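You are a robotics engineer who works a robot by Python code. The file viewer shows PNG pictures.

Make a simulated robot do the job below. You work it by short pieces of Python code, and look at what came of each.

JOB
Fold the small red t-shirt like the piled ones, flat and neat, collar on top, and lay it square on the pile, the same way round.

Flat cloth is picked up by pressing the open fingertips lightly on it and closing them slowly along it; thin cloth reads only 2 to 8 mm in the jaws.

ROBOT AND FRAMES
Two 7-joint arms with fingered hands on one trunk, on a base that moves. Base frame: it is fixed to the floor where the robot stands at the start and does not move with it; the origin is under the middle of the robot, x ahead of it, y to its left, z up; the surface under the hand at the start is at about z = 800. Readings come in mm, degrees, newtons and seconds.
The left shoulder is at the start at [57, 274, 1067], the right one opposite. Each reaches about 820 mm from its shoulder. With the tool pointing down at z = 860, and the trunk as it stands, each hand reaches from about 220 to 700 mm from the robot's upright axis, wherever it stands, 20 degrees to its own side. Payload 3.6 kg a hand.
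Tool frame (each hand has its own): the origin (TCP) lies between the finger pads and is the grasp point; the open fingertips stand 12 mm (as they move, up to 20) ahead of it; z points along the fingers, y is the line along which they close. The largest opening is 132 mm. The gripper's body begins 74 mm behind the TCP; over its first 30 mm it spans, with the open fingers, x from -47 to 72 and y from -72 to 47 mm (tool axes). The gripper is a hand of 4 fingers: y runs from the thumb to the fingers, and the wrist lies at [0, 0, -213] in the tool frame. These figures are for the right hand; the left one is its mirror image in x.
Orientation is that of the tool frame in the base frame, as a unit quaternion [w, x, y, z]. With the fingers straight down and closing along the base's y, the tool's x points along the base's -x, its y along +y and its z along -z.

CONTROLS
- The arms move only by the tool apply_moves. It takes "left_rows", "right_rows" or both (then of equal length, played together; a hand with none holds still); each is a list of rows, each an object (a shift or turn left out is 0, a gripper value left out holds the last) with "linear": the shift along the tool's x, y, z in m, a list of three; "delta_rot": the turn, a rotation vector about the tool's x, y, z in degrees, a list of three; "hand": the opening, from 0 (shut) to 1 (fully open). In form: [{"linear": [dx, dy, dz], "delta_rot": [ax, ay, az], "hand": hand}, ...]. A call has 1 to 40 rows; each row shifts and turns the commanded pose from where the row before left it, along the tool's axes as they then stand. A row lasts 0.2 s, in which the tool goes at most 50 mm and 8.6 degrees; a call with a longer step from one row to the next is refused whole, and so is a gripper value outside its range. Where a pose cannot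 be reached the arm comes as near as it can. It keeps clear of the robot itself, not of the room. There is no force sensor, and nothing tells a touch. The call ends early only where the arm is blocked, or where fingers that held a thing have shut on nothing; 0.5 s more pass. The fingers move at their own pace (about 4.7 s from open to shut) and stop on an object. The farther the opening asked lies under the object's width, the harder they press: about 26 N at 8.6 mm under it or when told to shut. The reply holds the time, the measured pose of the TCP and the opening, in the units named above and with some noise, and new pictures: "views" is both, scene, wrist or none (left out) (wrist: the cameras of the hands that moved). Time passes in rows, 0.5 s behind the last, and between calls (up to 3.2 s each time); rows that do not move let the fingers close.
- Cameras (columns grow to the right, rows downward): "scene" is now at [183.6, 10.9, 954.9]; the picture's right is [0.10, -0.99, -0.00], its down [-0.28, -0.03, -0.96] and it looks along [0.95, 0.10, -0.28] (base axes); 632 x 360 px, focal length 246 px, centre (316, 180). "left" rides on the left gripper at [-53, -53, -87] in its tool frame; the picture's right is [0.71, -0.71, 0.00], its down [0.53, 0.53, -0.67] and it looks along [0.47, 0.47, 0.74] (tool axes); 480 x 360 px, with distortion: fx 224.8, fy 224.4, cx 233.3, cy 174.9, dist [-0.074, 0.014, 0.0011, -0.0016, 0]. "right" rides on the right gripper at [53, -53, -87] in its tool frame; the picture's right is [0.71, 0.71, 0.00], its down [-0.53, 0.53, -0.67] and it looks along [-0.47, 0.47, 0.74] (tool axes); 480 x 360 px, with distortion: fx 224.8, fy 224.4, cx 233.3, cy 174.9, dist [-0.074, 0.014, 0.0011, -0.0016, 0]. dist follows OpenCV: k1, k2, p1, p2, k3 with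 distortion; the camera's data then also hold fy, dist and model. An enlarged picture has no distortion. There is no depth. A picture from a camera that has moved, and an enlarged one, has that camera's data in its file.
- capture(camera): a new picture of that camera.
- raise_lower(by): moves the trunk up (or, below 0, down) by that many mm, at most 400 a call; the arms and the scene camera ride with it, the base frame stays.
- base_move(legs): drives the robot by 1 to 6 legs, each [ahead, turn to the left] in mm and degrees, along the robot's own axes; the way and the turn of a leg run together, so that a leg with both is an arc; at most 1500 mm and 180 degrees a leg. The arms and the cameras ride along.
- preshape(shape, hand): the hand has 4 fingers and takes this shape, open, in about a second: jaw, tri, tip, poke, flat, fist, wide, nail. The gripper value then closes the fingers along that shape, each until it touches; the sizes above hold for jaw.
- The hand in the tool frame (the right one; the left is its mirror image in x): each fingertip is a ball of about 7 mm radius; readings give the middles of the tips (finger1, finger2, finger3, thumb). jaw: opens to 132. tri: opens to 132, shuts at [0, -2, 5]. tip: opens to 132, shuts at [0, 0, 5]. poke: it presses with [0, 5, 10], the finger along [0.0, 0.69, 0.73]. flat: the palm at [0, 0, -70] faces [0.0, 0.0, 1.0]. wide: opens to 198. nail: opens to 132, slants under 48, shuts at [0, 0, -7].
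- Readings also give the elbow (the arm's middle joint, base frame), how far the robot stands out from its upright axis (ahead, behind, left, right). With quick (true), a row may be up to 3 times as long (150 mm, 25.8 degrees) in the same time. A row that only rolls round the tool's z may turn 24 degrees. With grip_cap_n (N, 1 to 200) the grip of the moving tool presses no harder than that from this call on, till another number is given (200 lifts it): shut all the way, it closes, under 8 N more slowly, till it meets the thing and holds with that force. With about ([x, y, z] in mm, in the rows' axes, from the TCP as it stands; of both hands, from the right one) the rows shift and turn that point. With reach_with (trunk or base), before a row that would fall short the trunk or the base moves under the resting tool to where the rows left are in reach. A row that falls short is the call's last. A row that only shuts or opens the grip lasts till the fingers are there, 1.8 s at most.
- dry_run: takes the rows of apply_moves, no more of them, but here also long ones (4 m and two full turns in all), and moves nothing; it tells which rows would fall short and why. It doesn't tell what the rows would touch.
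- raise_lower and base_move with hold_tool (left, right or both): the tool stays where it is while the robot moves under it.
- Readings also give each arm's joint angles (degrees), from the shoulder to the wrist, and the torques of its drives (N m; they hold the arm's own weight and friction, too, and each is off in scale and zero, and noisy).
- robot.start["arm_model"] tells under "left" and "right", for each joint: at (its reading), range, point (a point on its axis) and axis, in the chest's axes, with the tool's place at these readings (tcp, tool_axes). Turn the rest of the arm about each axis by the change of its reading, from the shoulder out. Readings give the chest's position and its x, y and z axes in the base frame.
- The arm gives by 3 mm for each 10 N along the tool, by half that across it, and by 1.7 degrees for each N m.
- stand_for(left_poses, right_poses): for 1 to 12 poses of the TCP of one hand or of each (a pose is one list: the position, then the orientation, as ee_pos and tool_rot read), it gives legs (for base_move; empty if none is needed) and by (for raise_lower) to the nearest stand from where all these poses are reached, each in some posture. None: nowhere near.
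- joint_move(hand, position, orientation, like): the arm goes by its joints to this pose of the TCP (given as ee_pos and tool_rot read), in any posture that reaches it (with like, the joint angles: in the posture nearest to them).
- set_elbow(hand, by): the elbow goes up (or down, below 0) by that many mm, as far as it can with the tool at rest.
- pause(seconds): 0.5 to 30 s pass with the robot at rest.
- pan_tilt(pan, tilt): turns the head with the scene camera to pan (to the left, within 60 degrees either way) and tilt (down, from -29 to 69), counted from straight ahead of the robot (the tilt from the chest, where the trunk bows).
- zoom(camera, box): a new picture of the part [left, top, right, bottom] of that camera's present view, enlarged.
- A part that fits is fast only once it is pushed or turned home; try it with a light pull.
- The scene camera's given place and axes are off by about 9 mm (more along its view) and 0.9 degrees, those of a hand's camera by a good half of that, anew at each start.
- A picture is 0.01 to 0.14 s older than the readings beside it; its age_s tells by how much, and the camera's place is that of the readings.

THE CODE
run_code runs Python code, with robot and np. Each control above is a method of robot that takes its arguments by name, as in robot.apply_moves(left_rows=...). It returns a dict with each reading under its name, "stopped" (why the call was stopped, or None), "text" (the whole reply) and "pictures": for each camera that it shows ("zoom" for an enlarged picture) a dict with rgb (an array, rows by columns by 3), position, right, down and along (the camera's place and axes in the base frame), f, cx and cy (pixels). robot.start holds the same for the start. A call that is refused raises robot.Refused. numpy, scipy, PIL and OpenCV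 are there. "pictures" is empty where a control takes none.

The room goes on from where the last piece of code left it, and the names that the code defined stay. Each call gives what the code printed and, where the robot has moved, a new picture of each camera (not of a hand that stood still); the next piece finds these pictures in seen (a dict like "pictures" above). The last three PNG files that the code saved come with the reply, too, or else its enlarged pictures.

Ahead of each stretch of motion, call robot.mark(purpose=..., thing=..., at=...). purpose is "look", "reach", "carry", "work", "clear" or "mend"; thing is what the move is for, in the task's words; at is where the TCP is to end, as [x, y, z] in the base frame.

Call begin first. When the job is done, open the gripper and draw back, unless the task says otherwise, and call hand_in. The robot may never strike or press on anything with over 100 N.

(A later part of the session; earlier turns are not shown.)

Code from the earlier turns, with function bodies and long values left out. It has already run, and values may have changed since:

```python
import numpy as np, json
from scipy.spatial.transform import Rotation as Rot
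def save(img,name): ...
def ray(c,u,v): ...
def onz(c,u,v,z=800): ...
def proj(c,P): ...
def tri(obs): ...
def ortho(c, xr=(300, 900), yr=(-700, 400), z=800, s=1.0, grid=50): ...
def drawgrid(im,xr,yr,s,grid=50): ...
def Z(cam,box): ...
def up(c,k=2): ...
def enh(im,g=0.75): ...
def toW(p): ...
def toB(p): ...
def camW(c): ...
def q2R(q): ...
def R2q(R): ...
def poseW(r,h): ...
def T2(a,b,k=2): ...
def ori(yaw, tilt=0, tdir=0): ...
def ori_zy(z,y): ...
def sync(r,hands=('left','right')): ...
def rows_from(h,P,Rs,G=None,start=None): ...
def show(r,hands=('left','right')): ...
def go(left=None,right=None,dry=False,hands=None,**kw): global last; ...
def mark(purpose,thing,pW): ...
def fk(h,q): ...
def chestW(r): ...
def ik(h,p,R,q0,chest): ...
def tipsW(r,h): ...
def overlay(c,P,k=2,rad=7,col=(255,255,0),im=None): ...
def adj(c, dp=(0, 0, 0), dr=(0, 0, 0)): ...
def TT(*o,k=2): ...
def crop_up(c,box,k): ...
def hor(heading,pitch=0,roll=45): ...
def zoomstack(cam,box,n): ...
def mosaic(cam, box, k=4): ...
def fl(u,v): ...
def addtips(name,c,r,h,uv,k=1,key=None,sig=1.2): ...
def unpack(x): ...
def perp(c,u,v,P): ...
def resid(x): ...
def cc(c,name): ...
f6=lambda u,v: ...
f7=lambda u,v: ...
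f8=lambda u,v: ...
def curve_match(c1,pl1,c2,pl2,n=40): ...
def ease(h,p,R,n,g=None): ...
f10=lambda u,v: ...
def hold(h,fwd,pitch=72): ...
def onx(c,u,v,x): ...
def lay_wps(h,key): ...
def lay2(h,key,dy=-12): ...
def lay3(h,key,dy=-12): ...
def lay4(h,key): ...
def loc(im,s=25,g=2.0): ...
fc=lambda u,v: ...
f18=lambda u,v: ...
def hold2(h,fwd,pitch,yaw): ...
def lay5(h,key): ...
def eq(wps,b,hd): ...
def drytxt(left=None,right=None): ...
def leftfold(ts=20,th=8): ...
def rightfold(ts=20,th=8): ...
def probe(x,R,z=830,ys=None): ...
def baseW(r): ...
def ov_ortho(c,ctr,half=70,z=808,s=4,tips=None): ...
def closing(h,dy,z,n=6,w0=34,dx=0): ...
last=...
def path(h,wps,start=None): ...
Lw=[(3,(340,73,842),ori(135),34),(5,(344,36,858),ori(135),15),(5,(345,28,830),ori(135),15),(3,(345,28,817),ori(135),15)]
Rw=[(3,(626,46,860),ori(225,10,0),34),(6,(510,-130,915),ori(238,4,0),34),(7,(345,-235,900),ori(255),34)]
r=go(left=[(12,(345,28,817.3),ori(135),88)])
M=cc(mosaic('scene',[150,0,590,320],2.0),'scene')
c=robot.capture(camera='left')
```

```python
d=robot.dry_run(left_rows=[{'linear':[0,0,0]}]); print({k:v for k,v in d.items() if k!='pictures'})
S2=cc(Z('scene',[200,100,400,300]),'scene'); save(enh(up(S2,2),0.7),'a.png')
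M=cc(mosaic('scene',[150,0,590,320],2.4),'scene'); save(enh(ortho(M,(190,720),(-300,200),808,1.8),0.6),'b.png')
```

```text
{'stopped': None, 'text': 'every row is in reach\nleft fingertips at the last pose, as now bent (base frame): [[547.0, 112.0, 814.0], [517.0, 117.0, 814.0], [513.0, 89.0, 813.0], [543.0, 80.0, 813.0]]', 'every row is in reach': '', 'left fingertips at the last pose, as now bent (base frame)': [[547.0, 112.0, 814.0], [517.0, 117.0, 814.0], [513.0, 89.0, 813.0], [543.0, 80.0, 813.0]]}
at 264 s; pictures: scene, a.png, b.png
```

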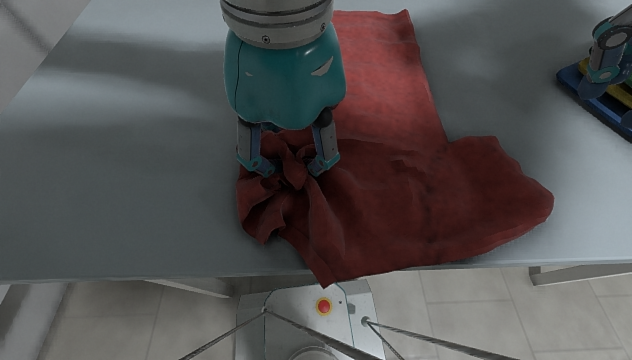

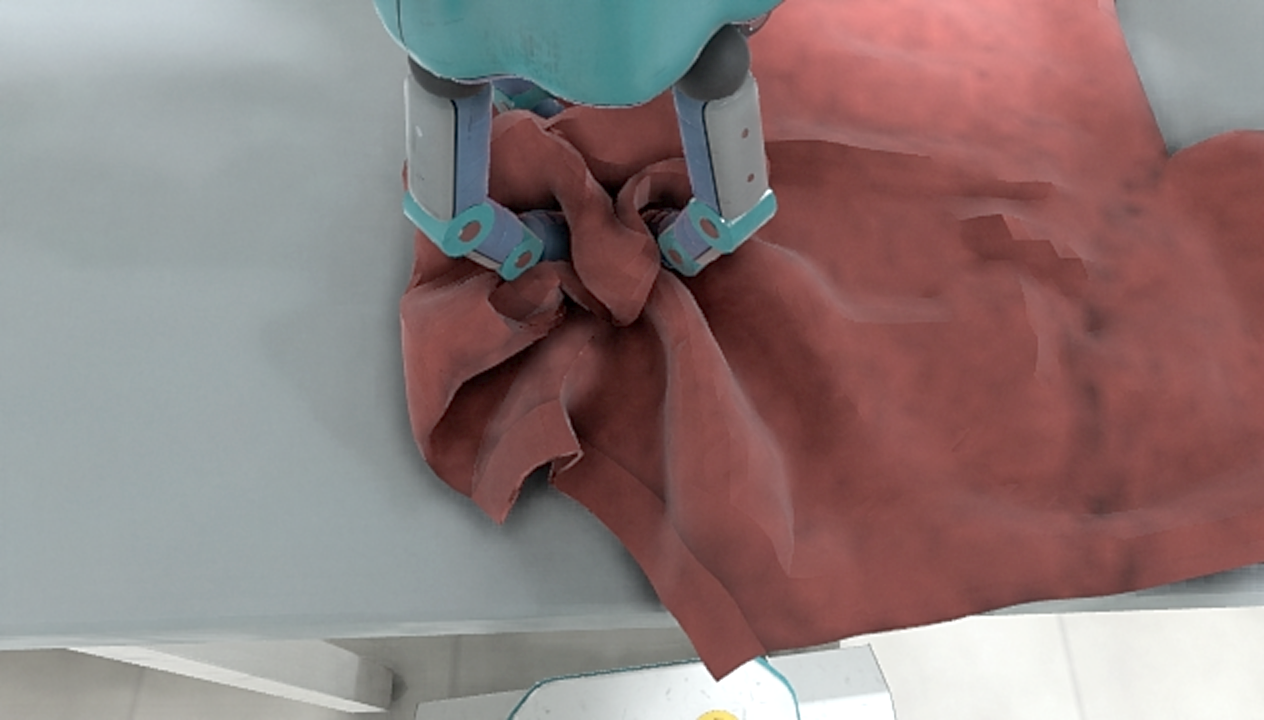

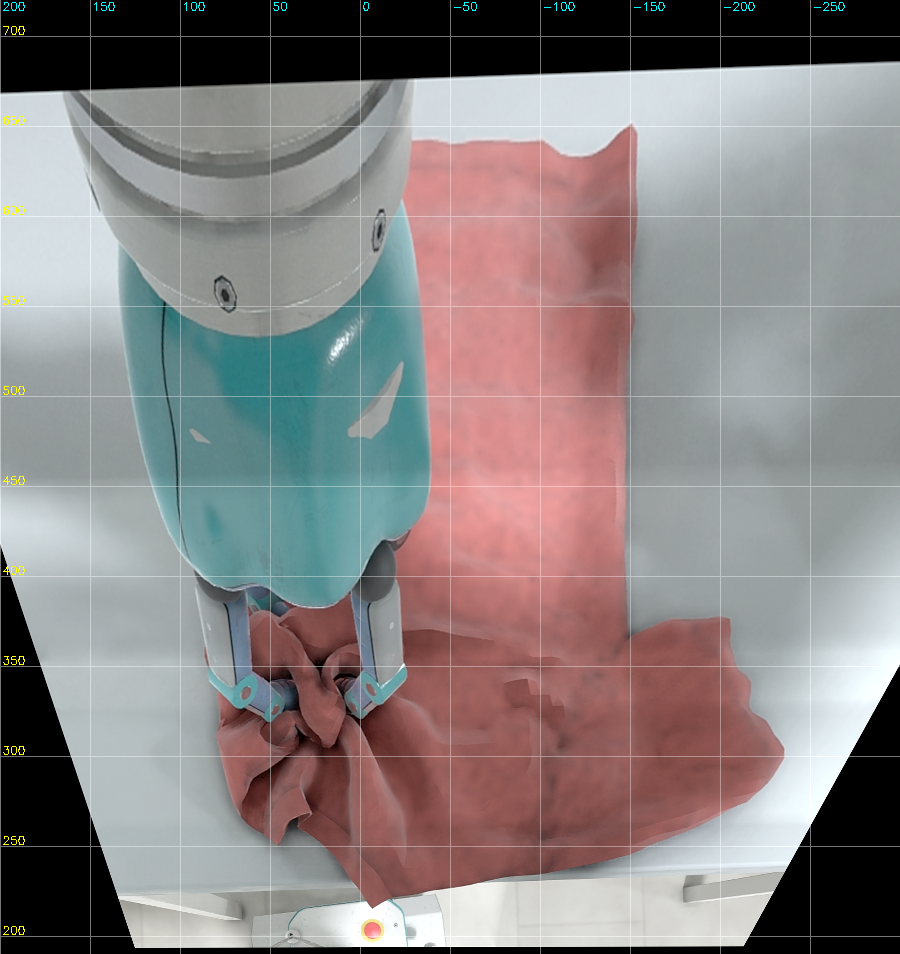

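```python
mark('mend','red t-shirt',(345,28,817))
r=go(left=[(18,(345,28,817.6),ori(135),132)])
print(tipsW(r,'left').round(1))
M=cc(mosaic('scene',[150,0,590,320],2.0),'scene'); save(enh(M['rgb'],0.6),'a.png')
```

```text
left 18 rows, max step 0.0 mm 0.0 deg
t 269.0 stopped None
left p [344.8  27.6 818.8] err [-0.2 -0.4  1.2] z [-0.  0. -1.] y [-0.71  0.7   0.  ] w 131.9 q [70.0, 16.0, -85.0, 103.0, -113.0, 83.0, 51.0] elb [ 344.  313. 1080.]
chest [4.800e+01 1.000e+00 1.182e+03]
[[395.2  79.5 813.6]
 [292.4  78.4 813.8]
 [293.4 -24.4 814.2]
 [397.3 -24.  813.3]]
at 269 s; pictures: scene, left, a.png
```

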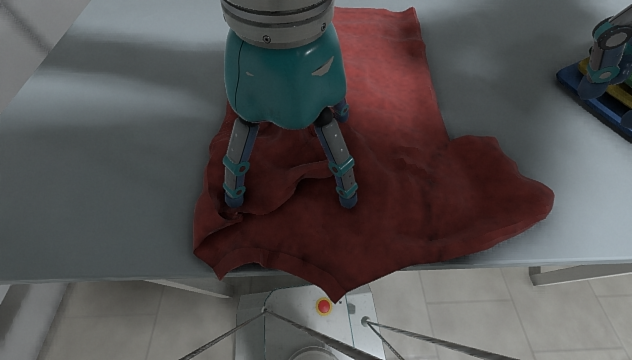

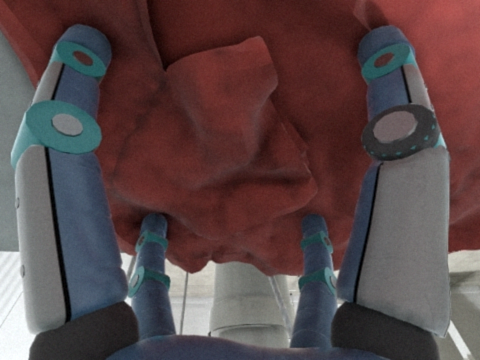

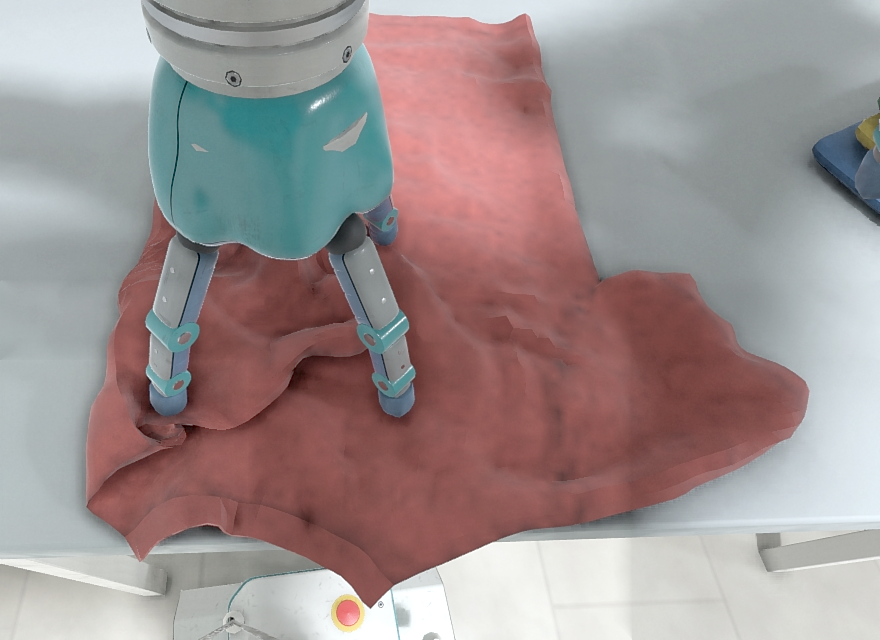

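```python
M=cc(mosaic('scene',[150,0,590,320],2.6),'scene'); save(enh(ortho(M,(180,720),(-300,200),808,1.8),0.6),'b.png')
S2=cc(Z('scene',[180,100,400,310]),'scene'); save(enh(up(S2,2),0.7),'a.png')
L=cc(robot.capture(camera='left')['pictures']['left'],'left');R_=cc(robot.capture(camera='right')['pictures']['right'],'right')
save(np.hstack([enh(up(L,2)),enh(up(R_,2))]),'c.png')
```

```text
at 269 s; pictures: b.png, a.png, c.png
```

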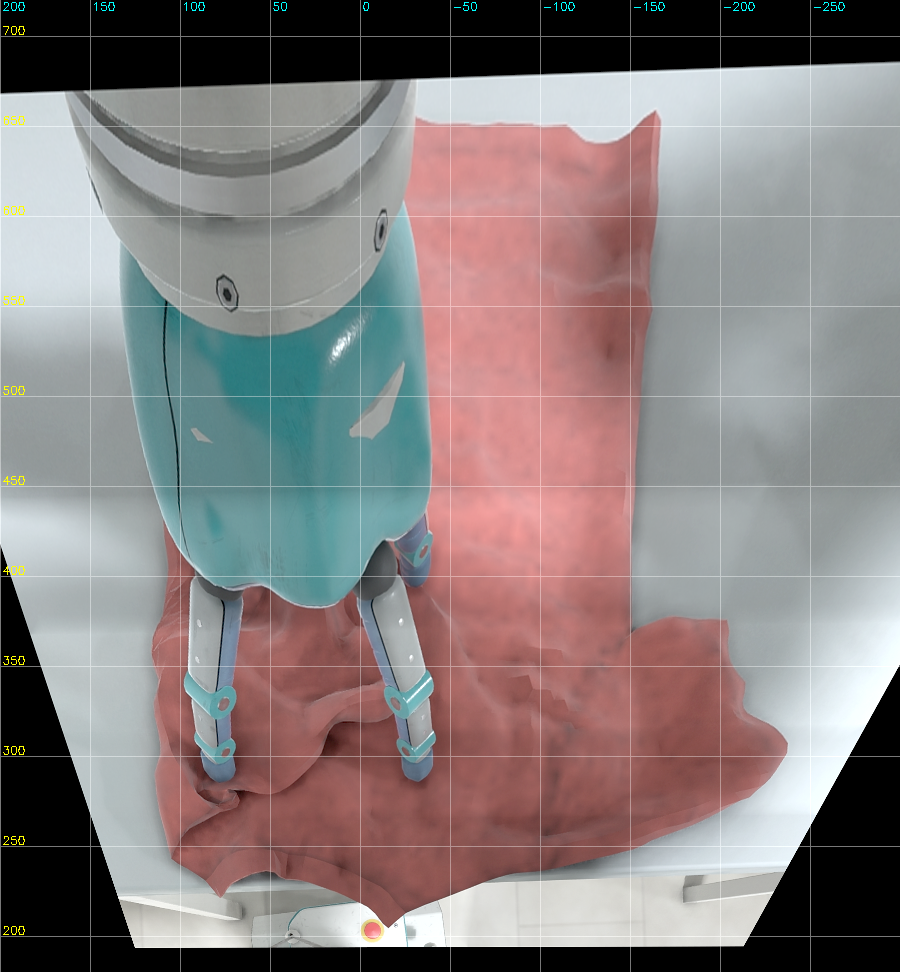

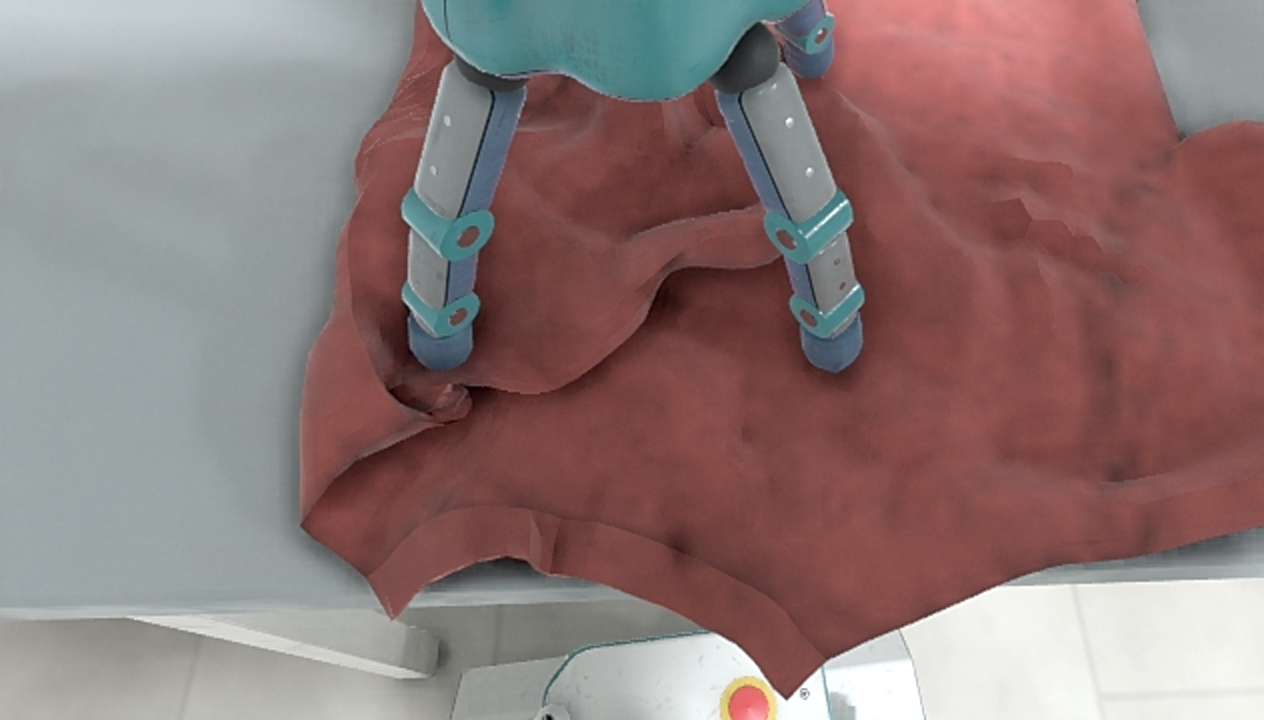

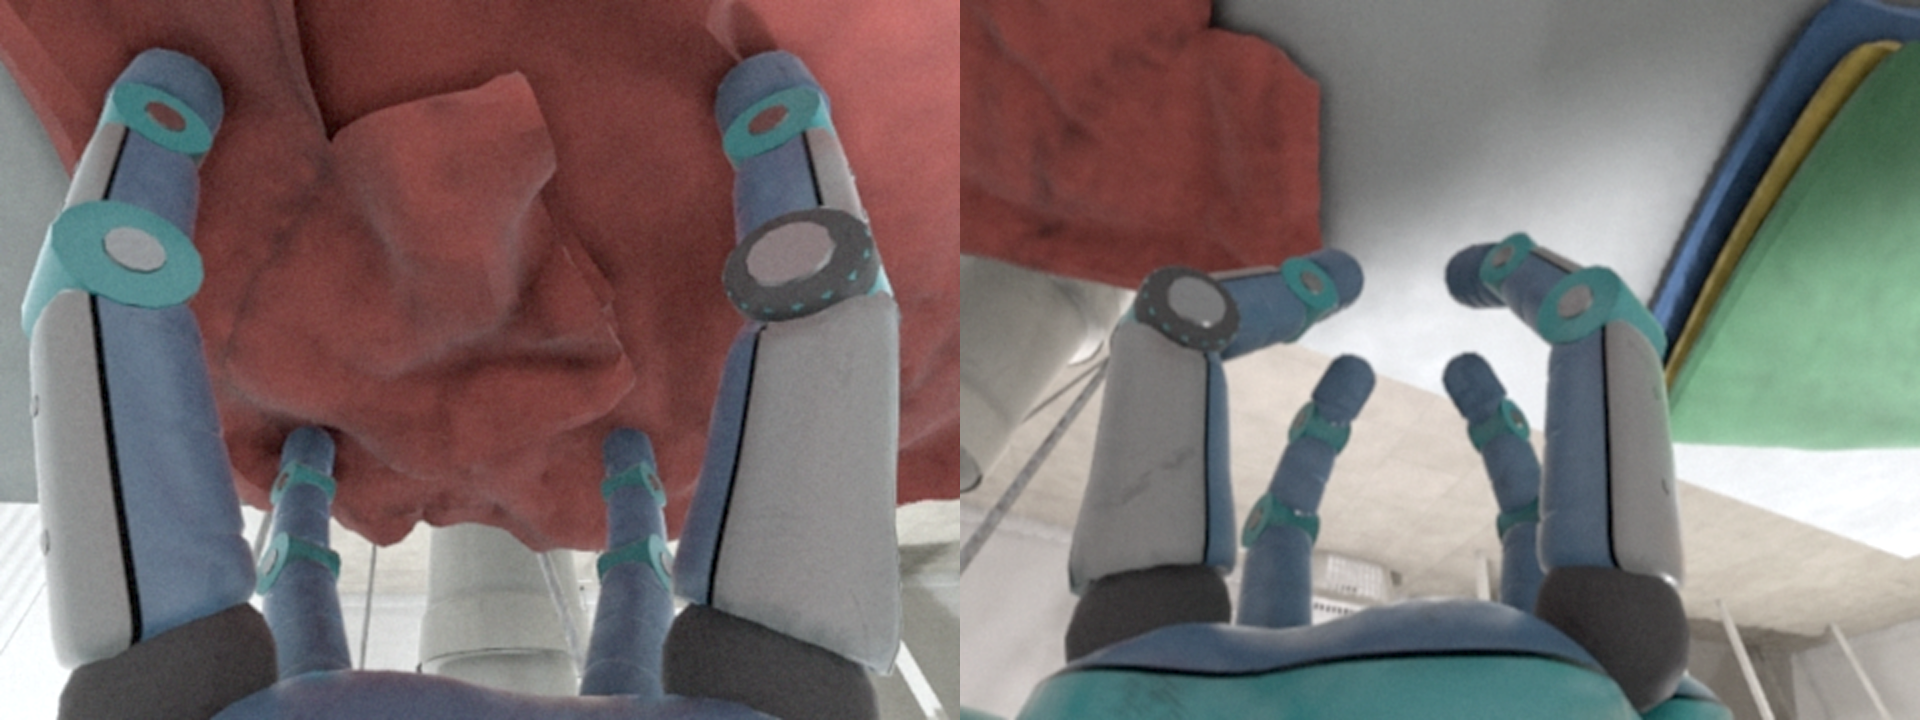

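```python
mark('clear','red t-shirt',(350,135,925))
r=go(left=[(3,(345,28,850),ori(135),132),(8,(350,135,925),ori(135),60)])
M=cc(mosaic('scene',[150,0,590,320],2.6),'scene'); save(enh(ortho(M,(180,720),(-300,200),808,1.8),0.6),'b.png')
S2=cc(Z('scene',[180,60,420,310]),'scene'); save(enh(up(S2,2),0.7),'a.png')
L=cc(robot.capture(camera='left')['pictures']['left'],'left')
save(enh(up(L,2)),'c.png')
```

```text
left 11 rows, max step 23.9 mm 0.0 deg
t 271.9 stopped None
left p [349.8 134.7 925.2] err [-0.2 -0.3  0.2] z [-0. -0. -1.] y [-0.71  0.7  -0.  ] w 59.5 q [74.0, 40.0, -74.0, 124.0, -100.0, 89.0, 47.0] elb [ 330.  424. 1148.]
chest [4.800e+01 1.000e+00 1.181e+03]
at 272 s; pictures: scene, left, b.png, a.png, c.png
```

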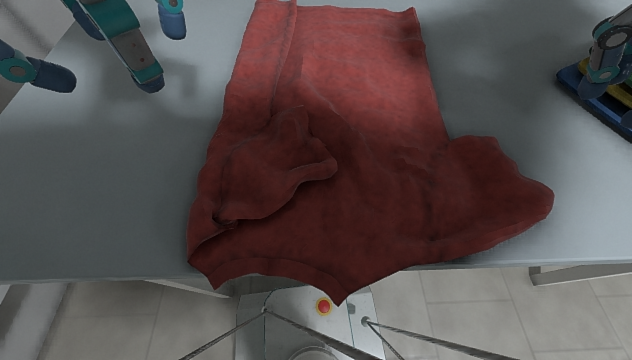

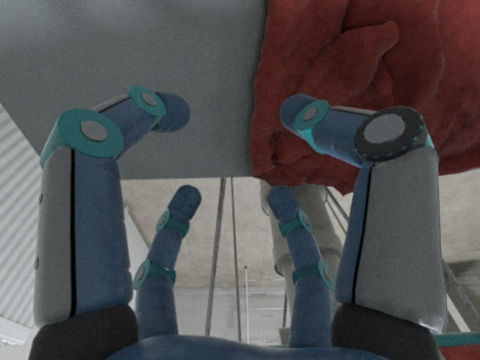

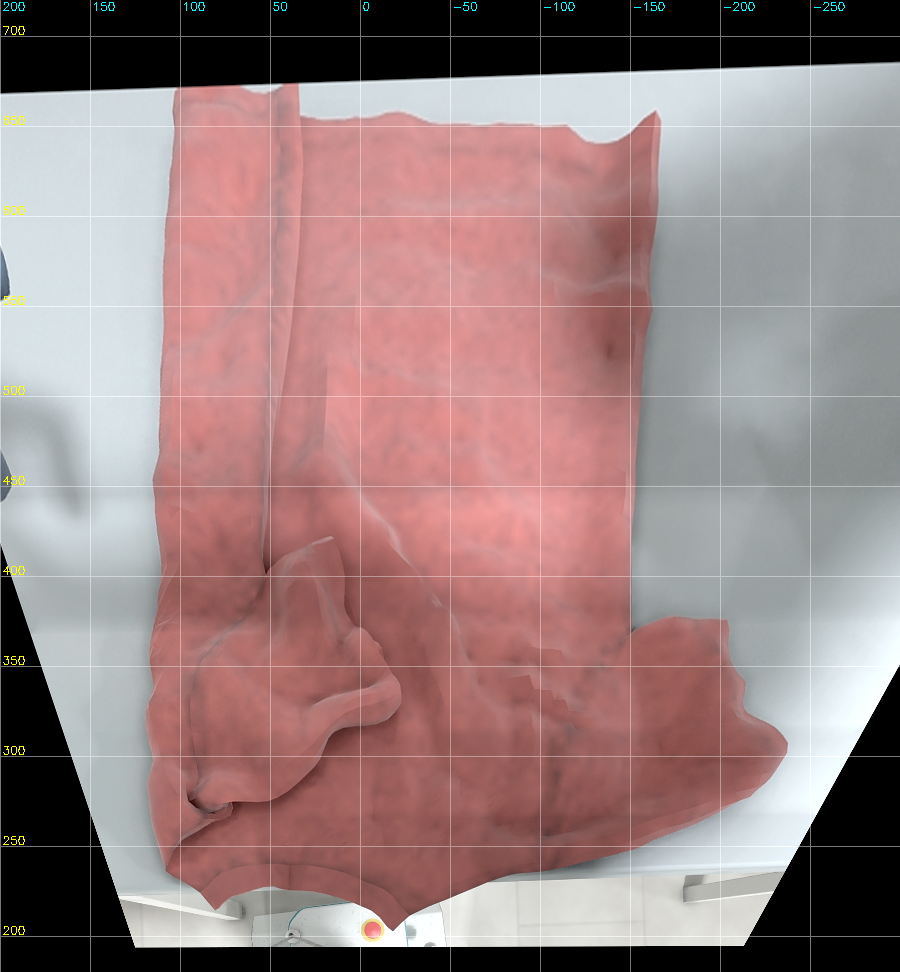

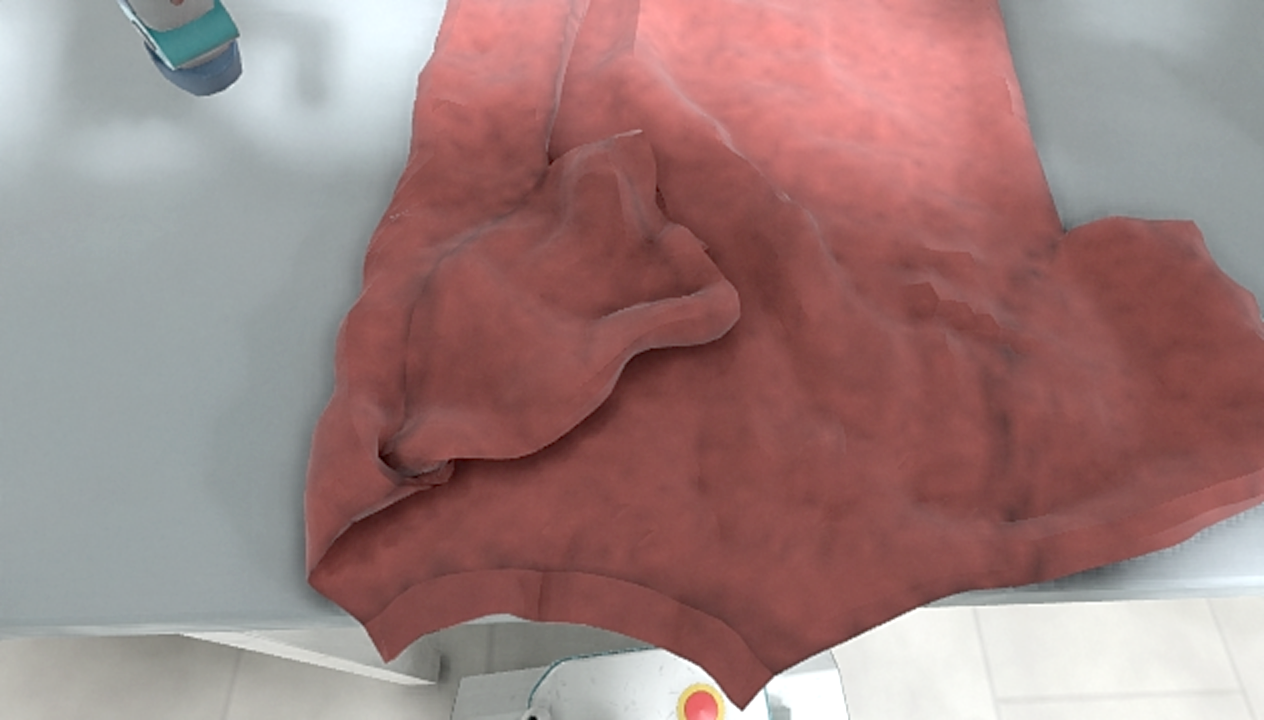

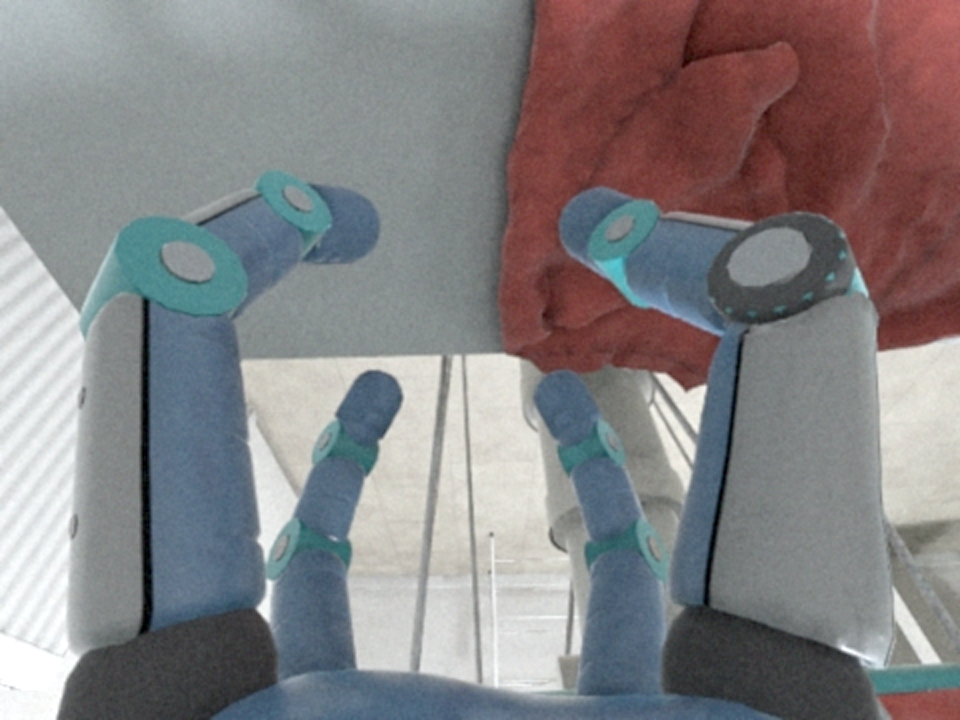

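```python
S2=cc(Z('scene',[420,110,580,270]),'scene'); save(enh(up(S2,2),0.7),'a.png')
R2=cc(Z('right',[60,0,280,165]),'right'); save(enh(up(R2,2),0.6),'c.png')
print(S2['rgb'].shape,R2['rgb'].shape)
save(np.hstack([ov_ortho(S2,(320,-190),100,808,3),ov_ortho(R2,(320,-190),100,808,3)]),'b.png')
```

```text
(360, 632, 3) (358, 480, 3)
at 272 s; pictures: a.png, c.png, b.png
```

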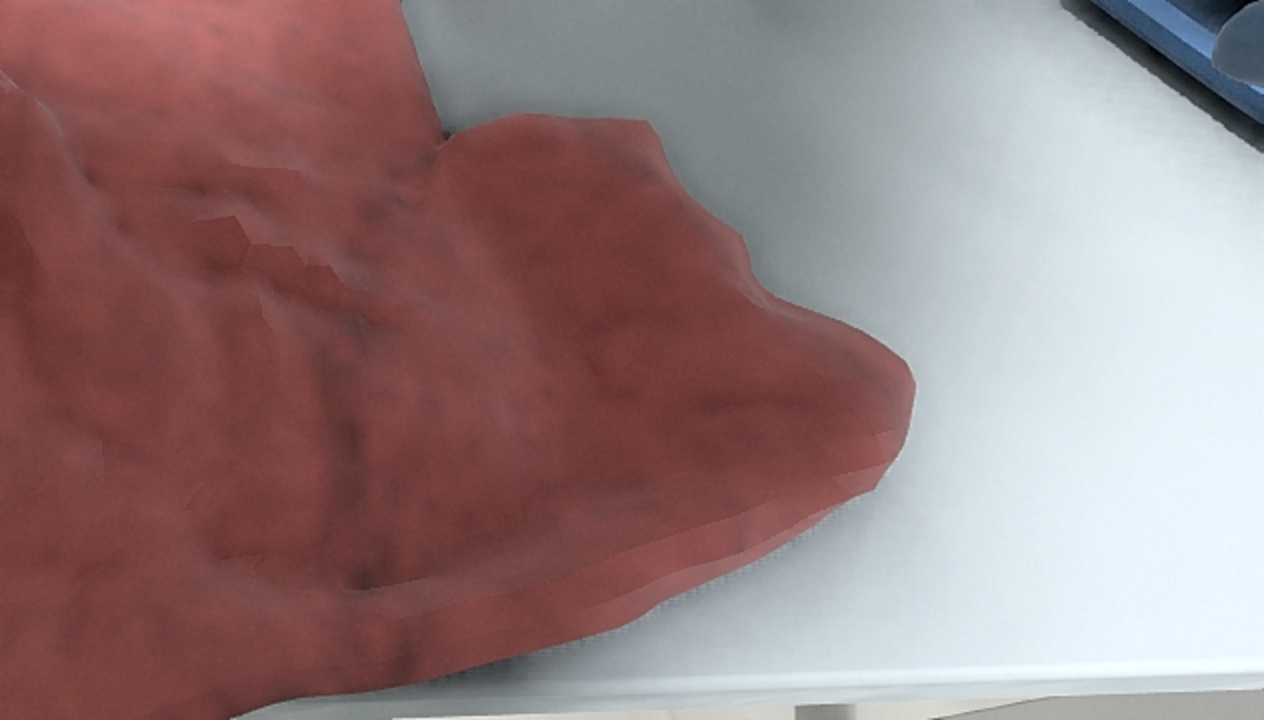

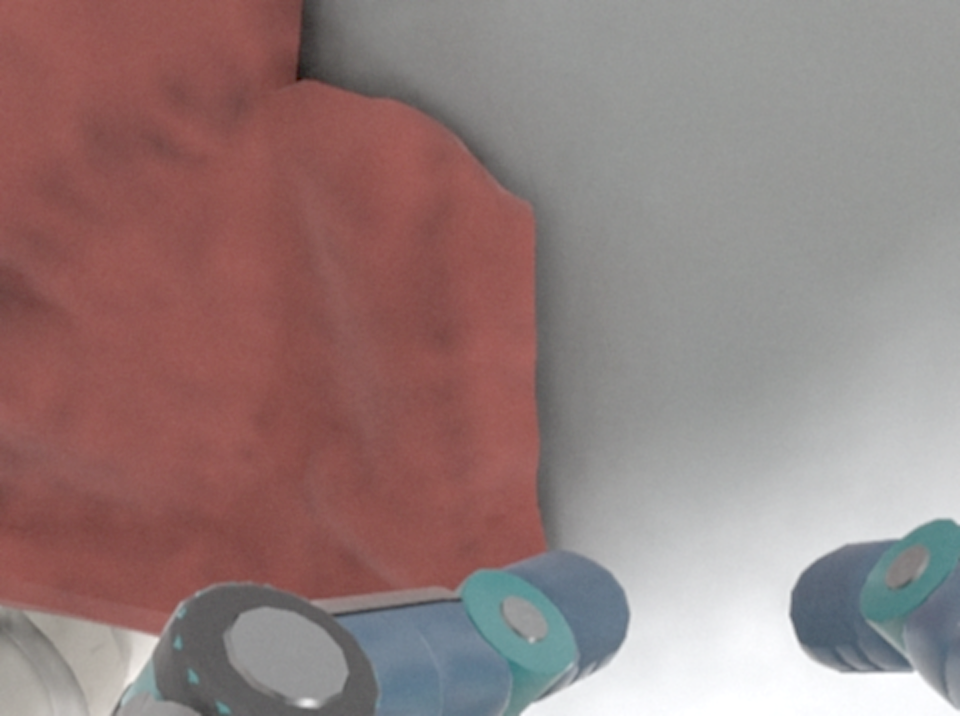

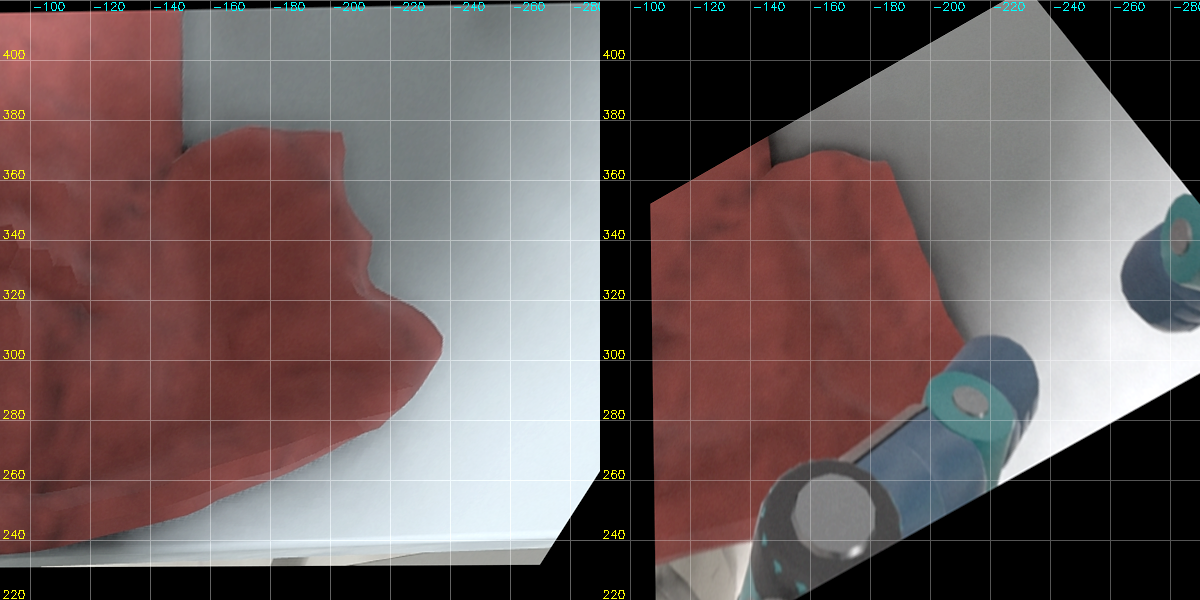

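```python
print(TT((S2,650,121),(R2,532,207)),TT((S2,445,137),(R2,298,80)))
# cuff edge: vertical plane seen edge-on by the right camera
e=[onz(R2,u/2,v/2,812) for u,v in [(532,207),(534,350),(538,490),(548,548)]]; print(np.round(e,1),R2['position'])
n=np.cross(ray(R2,532/2,207/2),ray(R2,540/2,500/2))
for u,v in [(650,121),(685,190),(742,236),(765,288),(850,325),(908,362),(915,385),(903,445),(875,488)]:
    d=ray(S2,u/2,v/2);p=S2['position'];t=((R2['position']-p)@n)/(d@n);print(u,v,(p+t*d).round(1))
def eq2(wps,b,hd):
    b0,h0=baseW(last); Rz=Rot.from_euler('z',h0-hd,degrees=True).as_matrix()
    return [(w[0],Rz@(np.array(w[1],float)-np.array([b[0],b[1],0]))+np.array([b0[0],b0[1],0]),Rz@w[2]) for w in wps]
```

```text
(array([ 366.9, -189.2,  820.8]), array([3.6, 3.6])) (array([ 365.9, -148.2,  812.2]), array([0.5, 0.5]))
[[ 367.2 -186.   812. ]
 [ 345.7 -194.4  812. ]
 [ 320.1 -204.9  812. ]
 [ 308.7 -211.5  812. ]] [ 411.61305389 -200.36715939  985.96996347]
650 121 [ 362.7 -189.9  823.3]
685 190 [ 346.6 -195.6  818.2]
742 236 [ 332.5 -201.7  820.3]
765 288 [ 321.5 -205.5  816.1]
850 325 [ 308.  -212.4  823.6]
908 362 [ 297.7 -217.2  826.7]
915 385 [ 293.6 -218.5  824.5]
903 445 [ 284.6 -220.3  814.6]
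875 488 [ 279.1 -220.6  804.2]
at 272 s; pictures: none, as the robot has not moved
```

```python
Ls=[((605,-160,880),ori(135,8,-30)),((610,-163,815),ori(135,8,-30)),((610,-80,883),ori(135,14,-55)),((612,-45,862),ori(135,20,-65)),((613,-10,830),ori(135,25,-75))]
Rs_=[((304,-213,880),ori(246)),((304,-213,814),ori(246)),((308,-75,940),ori(224,8,-100)),((310,-10,900),ori(212,14,-110)),((313,60,835),ori(202,20,-114))]
b0,_=baseW(last)
for hd in (-22,-16,-10,-5,0,6):
    for h,S in (('left',Ls),('right',Rs_)):
        out=[]
        for p,R in S:
            t=drytxt(**{h:eq2([(4,p,R)],b0,hd)})
            out.append('ok' if 'every row' in t else t[:150])
        print(hd,h,out)
```

```text
-22 left ['ok', 'ok', 'ok', 'ok', 'ok']
-22 right ['ok', 'ok', 'right hand would fall short: row 4 (row 4: the arm would meet the other arm; short by 14.0 mm and 0.0 degrees; the last pose is in reach with the trun', 'right hand would fall short: row 4 (row 4: the arm would meet the other arm; short by 70.0 mm and 4.0 degrees; the last pose is in reach with the trun', "right hand would fall short: row 4 (row 4: the arm would meet the robot's body; short by 105.0 mm and 7.0 degrees; no clear posture reaches the last p"]
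-16 left ['ok', 'left hand would fall short: row 4 (row 4: the arm is stretched; short by 7.0 mm and 1.0 degrees; the last pose is in reach with the trunk moved by -50', 'ok', 'ok', 'ok']
-16 right ['ok', 'ok', 'ok', 'right hand would fall short: row 4 (row 4: the arm would meet the other arm; short by 60.0 mm and 4.0 degrees; the last pose is in reach with the trun', 'right hand would fall short: row 3, 4 (row 3: the arm would meet the other arm; short by 18.0 mm and 2.0 degrees; no clear posture reaches the last po']
-10 left ['left hand would fall short: row 4 (row 4: the arm is stretched; short by 19.0 mm and 1.0 degrees; the last pose is in reach with the trunk moved by -1', 'left hand would fall short: row 4 (row 4: the arm is stretched; short by 40.0 mm and 2.0 degrees; the last pose is in reach with the trunk moved by -2', 'ok', 'ok', 'ok']
-10 right ['ok', 'ok', 'ok', 'right hand would fall short: row 4 (row 4: the arm would meet the other arm; short by 42.0 mm and 4.0 degrees; the last pose is in reach with the trun', 'right hand would fall short: row 3, 4 (row 3: the arm would meet the other arm; short by 15.0 mm and 2.0 degrees; the last pose is in reach with the t']
-5 left ["left hand would fall short: row 4 (row 4: the arm would meet the robot's body; short by 49.0 mm and 2.0 degrees; no clear posture reaches the last pos", "left hand would fall short: row 4 (row 4: the arm would meet the robot's body; short by 69.0 mm and 3.0 degrees; no clear posture reaches the last pos", 'ok', 'ok', 'ok']
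-5 right ['ok', 'ok', 'ok', 'right hand would fall short: row 4 (row 4: the arm would meet the other arm; short by 25.0 mm and 3.0 degrees; the last pose is in reach with the trun', 'right hand would fall short: row 3, 4 (row 3: the arm would meet the other arm; short by 10.0 mm and 1.0 degrees; the last pose is in reach with the t']
0 left ["left hand would fall short: row 4 (row 4: the arm would meet the robot's body; short by 81.0 mm and 2.0 degrees; no clear posture reaches the last pos", "left hand would fall short: row 3, 4 (row 3: the arm would meet the robot's body; short by 6.0 mm and 0.0 degrees; no clear posture reaches the last p", 'ok', 'ok', 'ok']
0 right ['ok', 'ok', 'ok', 'right hand would fall short: row 4 (row 4: the arm would meet the other arm; short by 7.0 mm and 1.0 degrees; the last pose is in reach with the trunk', 'right hand would fall short: row 4 (row 4: the arm would meet the other arm; short by 83.0 mm and 12.0 degrees; the last pose is in reach with the tru']
6 left ["left hand would fall short: row 3, 4 (row 3: the arm would meet the robot's body; short by 21.0 mm and 0.0 degrees; no clear posture reaches the last ", "left hand would fall short: row 3, 4 (row 3: the arm would meet the robot's body; short by 34.0 mm and 1.0 degrees; no clear posture reaches the last ", "left hand would fall short: row 4 (row 4: the arm would meet the robot's body; short by 37.0 mm and 2.0 degrees; no clear posture reaches the last pos", 'ok', 'ok']
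6 right ['right hand would fall short: row 2, 3, 4 (row 2: joint 3, 4 at its end (1 is at the shoulder); short by 5.0 mm and 2.0 degrees; the last pose is in re', 'ok', 'ok', 'ok', 'right hand would fall short: row 4 (row 4: the arm would meet the other arm; short by 61.0 mm and 11.0 degrees; the last pose is in reach with the tru']
at 272 s; pictures: scene
```

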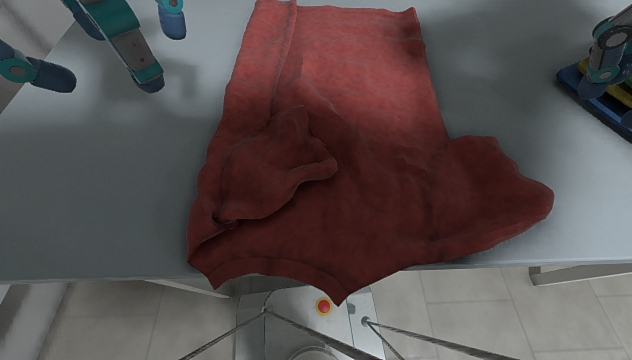

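```python
def both(idx,hd,Ls=Ls,Rs_=Rs_):
    t=drytxt(left=eq2([(3,)+Ls[i] for i in idx],b0,hd),right=eq2([(3,)+Rs_[i] for i in idx],b0,hd))
    print(hd,idx,t[:700])
both([0,1,2],-22);both([0,1,2],-20)
for hd in (-12,-4,0,3,6): both([2,3,4],hd)
```

```text
-22 [0, 1, 2] every row is in reach
-20 [0, 1, 2] every row is in reach
-12 [2, 3, 4] right hand would fall short: row 8, 9 (row 8: the arm would meet the robot's body; short by 32.0 mm and 4.0 degrees; no clear posture reaches the last pose from here; with reach_with the robot looks for a place from which the rows are in reach)
-4 [2, 3, 4] right hand would fall short: row 9 (row 9: the arm would meet the robot's body; short by 21.0 mm and 2.0 degrees; the last pose is in reach with the trunk moved by -300.0 mm; with reach_with the robot looks for a place from which the rows are in reach)
0 [2, 3, 4] every row is in reach
3 [2, 3, 4] left hand would fall short: row 3, 4 (row 3: the arm would meet the robot's body; short by 21.0 mm and 2.0 degrees; another posture of the arm reaches the last pose; with reach_with the robot looks for a place from which the rows are in reach)
6 [2, 3, 4] left hand would fall short: row 3, 4, 5, 6 (row 3: the arm would meet the robot's body; short by 45.0 mm and 4.0 degrees; another posture of the arm reaches the last pose; with reach_with the robot looks for a place from which the rows are in reach)
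at 272 s; pictures: scene
```

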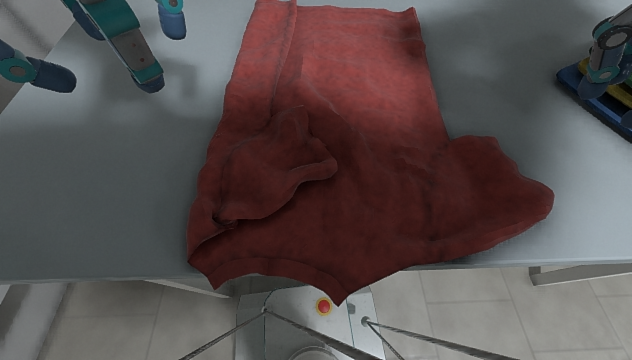

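```python
Sx=cc(robot.capture(camera='scene')['pictures']['scene'],'scene')
L=cc(robot.capture(camera='left')['pictures']['left'],'left');R_=cc(robot.capture(camera='right')['pictures']['right'],'right')
save(enh(up(Sx,2),0.6),'a.png'); save(np.hstack([enh(up(L,2)),enh(up(R_,2))]),'c.png')
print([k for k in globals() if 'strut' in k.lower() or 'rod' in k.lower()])
```

```text
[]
at 272 s; pictures: a.png, c.png
```

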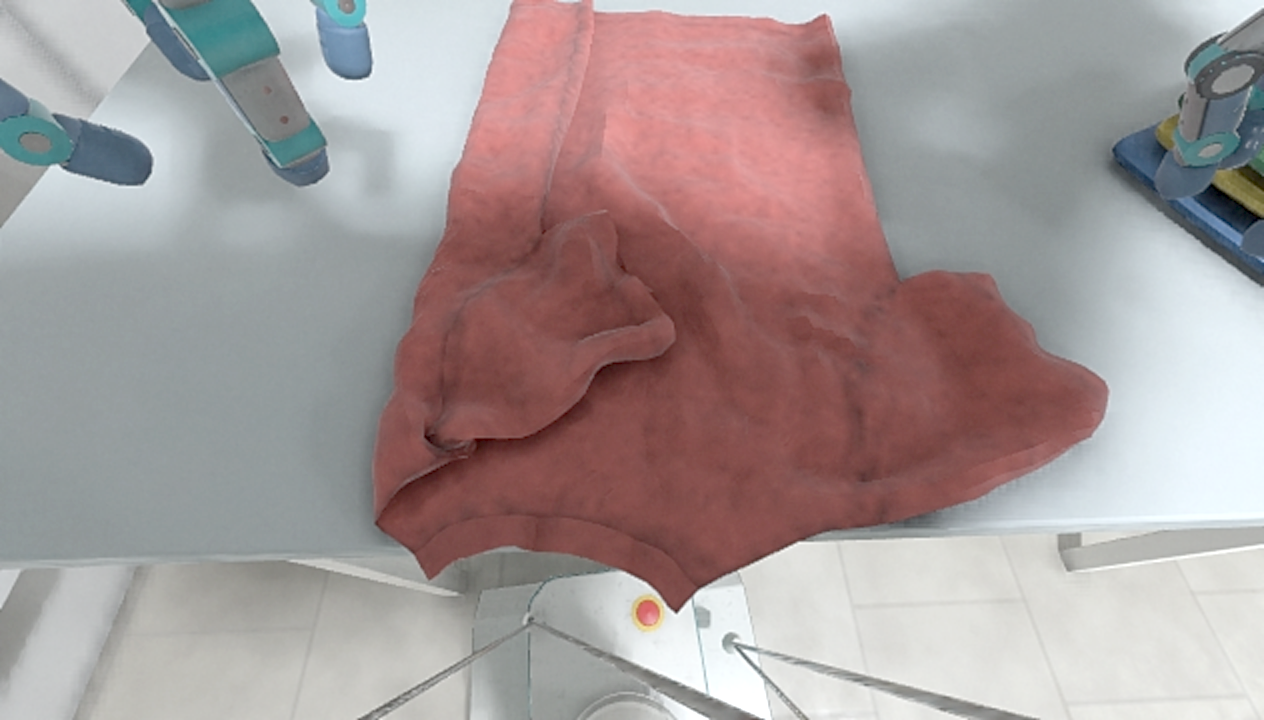

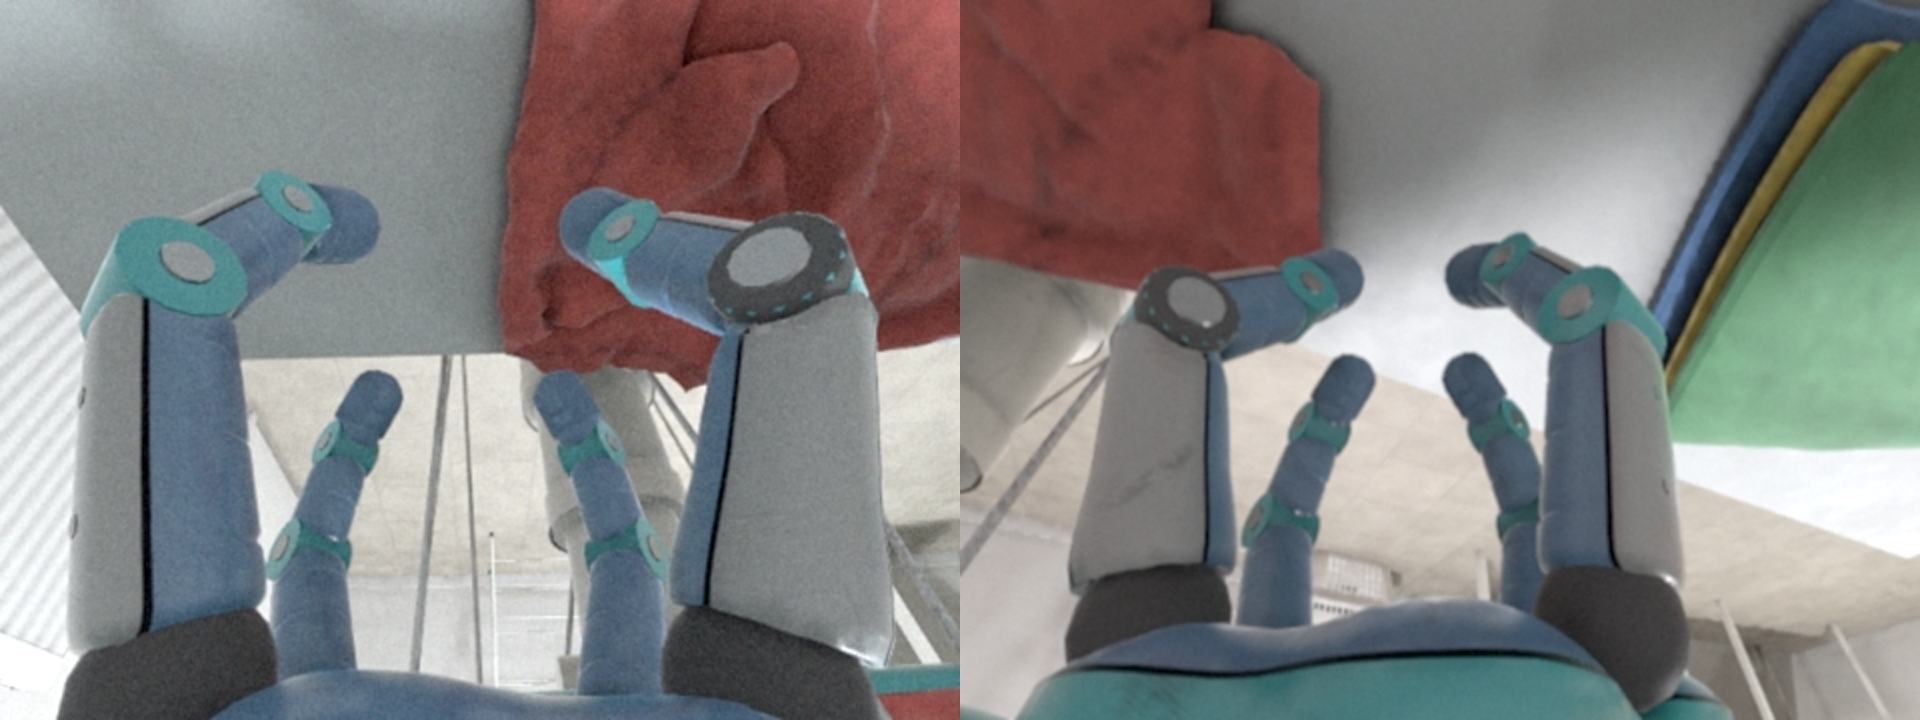

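```python
def plane(c,a,b):
    n=np.cross(ray(c,a[0]/2,a[1]/2),ray(c,b[0]/2,b[1]/2)); n/=np.linalg.norm(n); return n,n@c['position']
def rodat(p1,p2,z):
    A=np.array([p1[0][:2],p2[0][:2]]);b=np.array([p1[1]-p1[0][2]*z,p2[1]-p2[0][2]*z]); return np.linalg.solve(A,b)
for s,l in [(((530,621),(362,718)),((447,358),(415,665))),(((530,621),(765,718)),((463,358),(478,665)))]:
    p1=plane(Sx,*s);p2=plane(L,*l)
    for z in (200,760,800,950):
        q=rodat(p1,p2,z); d=q-b0; print(z,q.round(),'r',np.linalg.norm(d).round(),'ang',(np.degrees(np.arctan2(d[1],d[0]))-6.4).round())
```

```text
200 [225. 126.] r 220.0 ang 28.0
760 [143. 155.] r 184.0 ang 51.0
800 [137. 157.] r 182.0 ang 53.0
950 [115. 164.] r 179.0 ang 60.0
200 [224. 164.] r 243.0 ang 36.0
760 [234. 140.] r 236.0 ang 30.0
800 [235. 138.] r 236.0 ang 29.0
950 [237. 132.] r 234.0 ang 28.0
at 272 s; pictures: none, as the robot has not moved
```

```python
Lz=cc(Z('left',[200,150,380,330]),'left'); save(enh(up(Lz,2)),'c.png')
SS={'A-l':((530,621),(362,718)),'A-r':((530,621),(765,718)),'B-l':((735,645),(805,718)),'B-r':((735,645),(985,718))}
LL={'1':((447,358),(415,665)),'2':((463,358),(478,665)),'3':((652,378),(697,443)),'4':((655,405),(693,465))}
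for a,s in SS.items():
  for b,l in LL.items():
    p1=plane(Sx,*s);p2=plane(L,*l)
    print(a,b,[ (rodat(p1,p2,z)-b0).round().tolist() for z in (200,780,950)])
```

```text
A-l 1 [[181.0, 126.0], [96.0, 155.0], [72.0, 164.0]]
A-l 2 [[161.0, 162.0], [107.0, 136.0], [91.0, 128.0]]
A-l 3 [[172.0, 142.0], [170.0, 21.0], [169.0, -15.0]]
A-l 4 [[173.0, 141.0], [166.0, 27.0], [164.0, -6.0]]
A-r 1 [[168.0, 127.0], [193.0, 145.0], [200.0, 151.0]]
A-r 2 [[181.0, 163.0], [191.0, 139.0], [194.0, 131.0]]
A-r 3 [[174.0, 143.0], [142.0, -1.0], [133.0, -44.0]]
A-r 4 [[173.0, 141.0], [147.0, 13.0], [139.0, -24.0]]
B-l 1 [[403.0, 103.0], [324.0, 132.0], [301.0, 141.0]]
B-l 2 [[472.0, 173.0], [336.0, 144.0], [296.0, 135.0]]
B-l 3 [[1394.0, 1107.0], [372.0, 180.0], [72.0, -91.0]]
B-l 4 [[1114.0, 824.0], [358.0, 166.0], [136.0, -27.0]]
B-r 1 [[215.0, 122.0], [197.0, 145.0], [192.0, 152.0]]
B-r 2 [[226.0, 165.0], [196.0, 139.0], [187.0, 131.0]]
B-r 3 [[232.0, 190.0], [165.0, 17.0], [145.0, -34.0]]
B-r 4 [[231.0, 183.0], [167.0, 28.0], [149.0, -17.0]]
at 272 s; pictures: c.png
```

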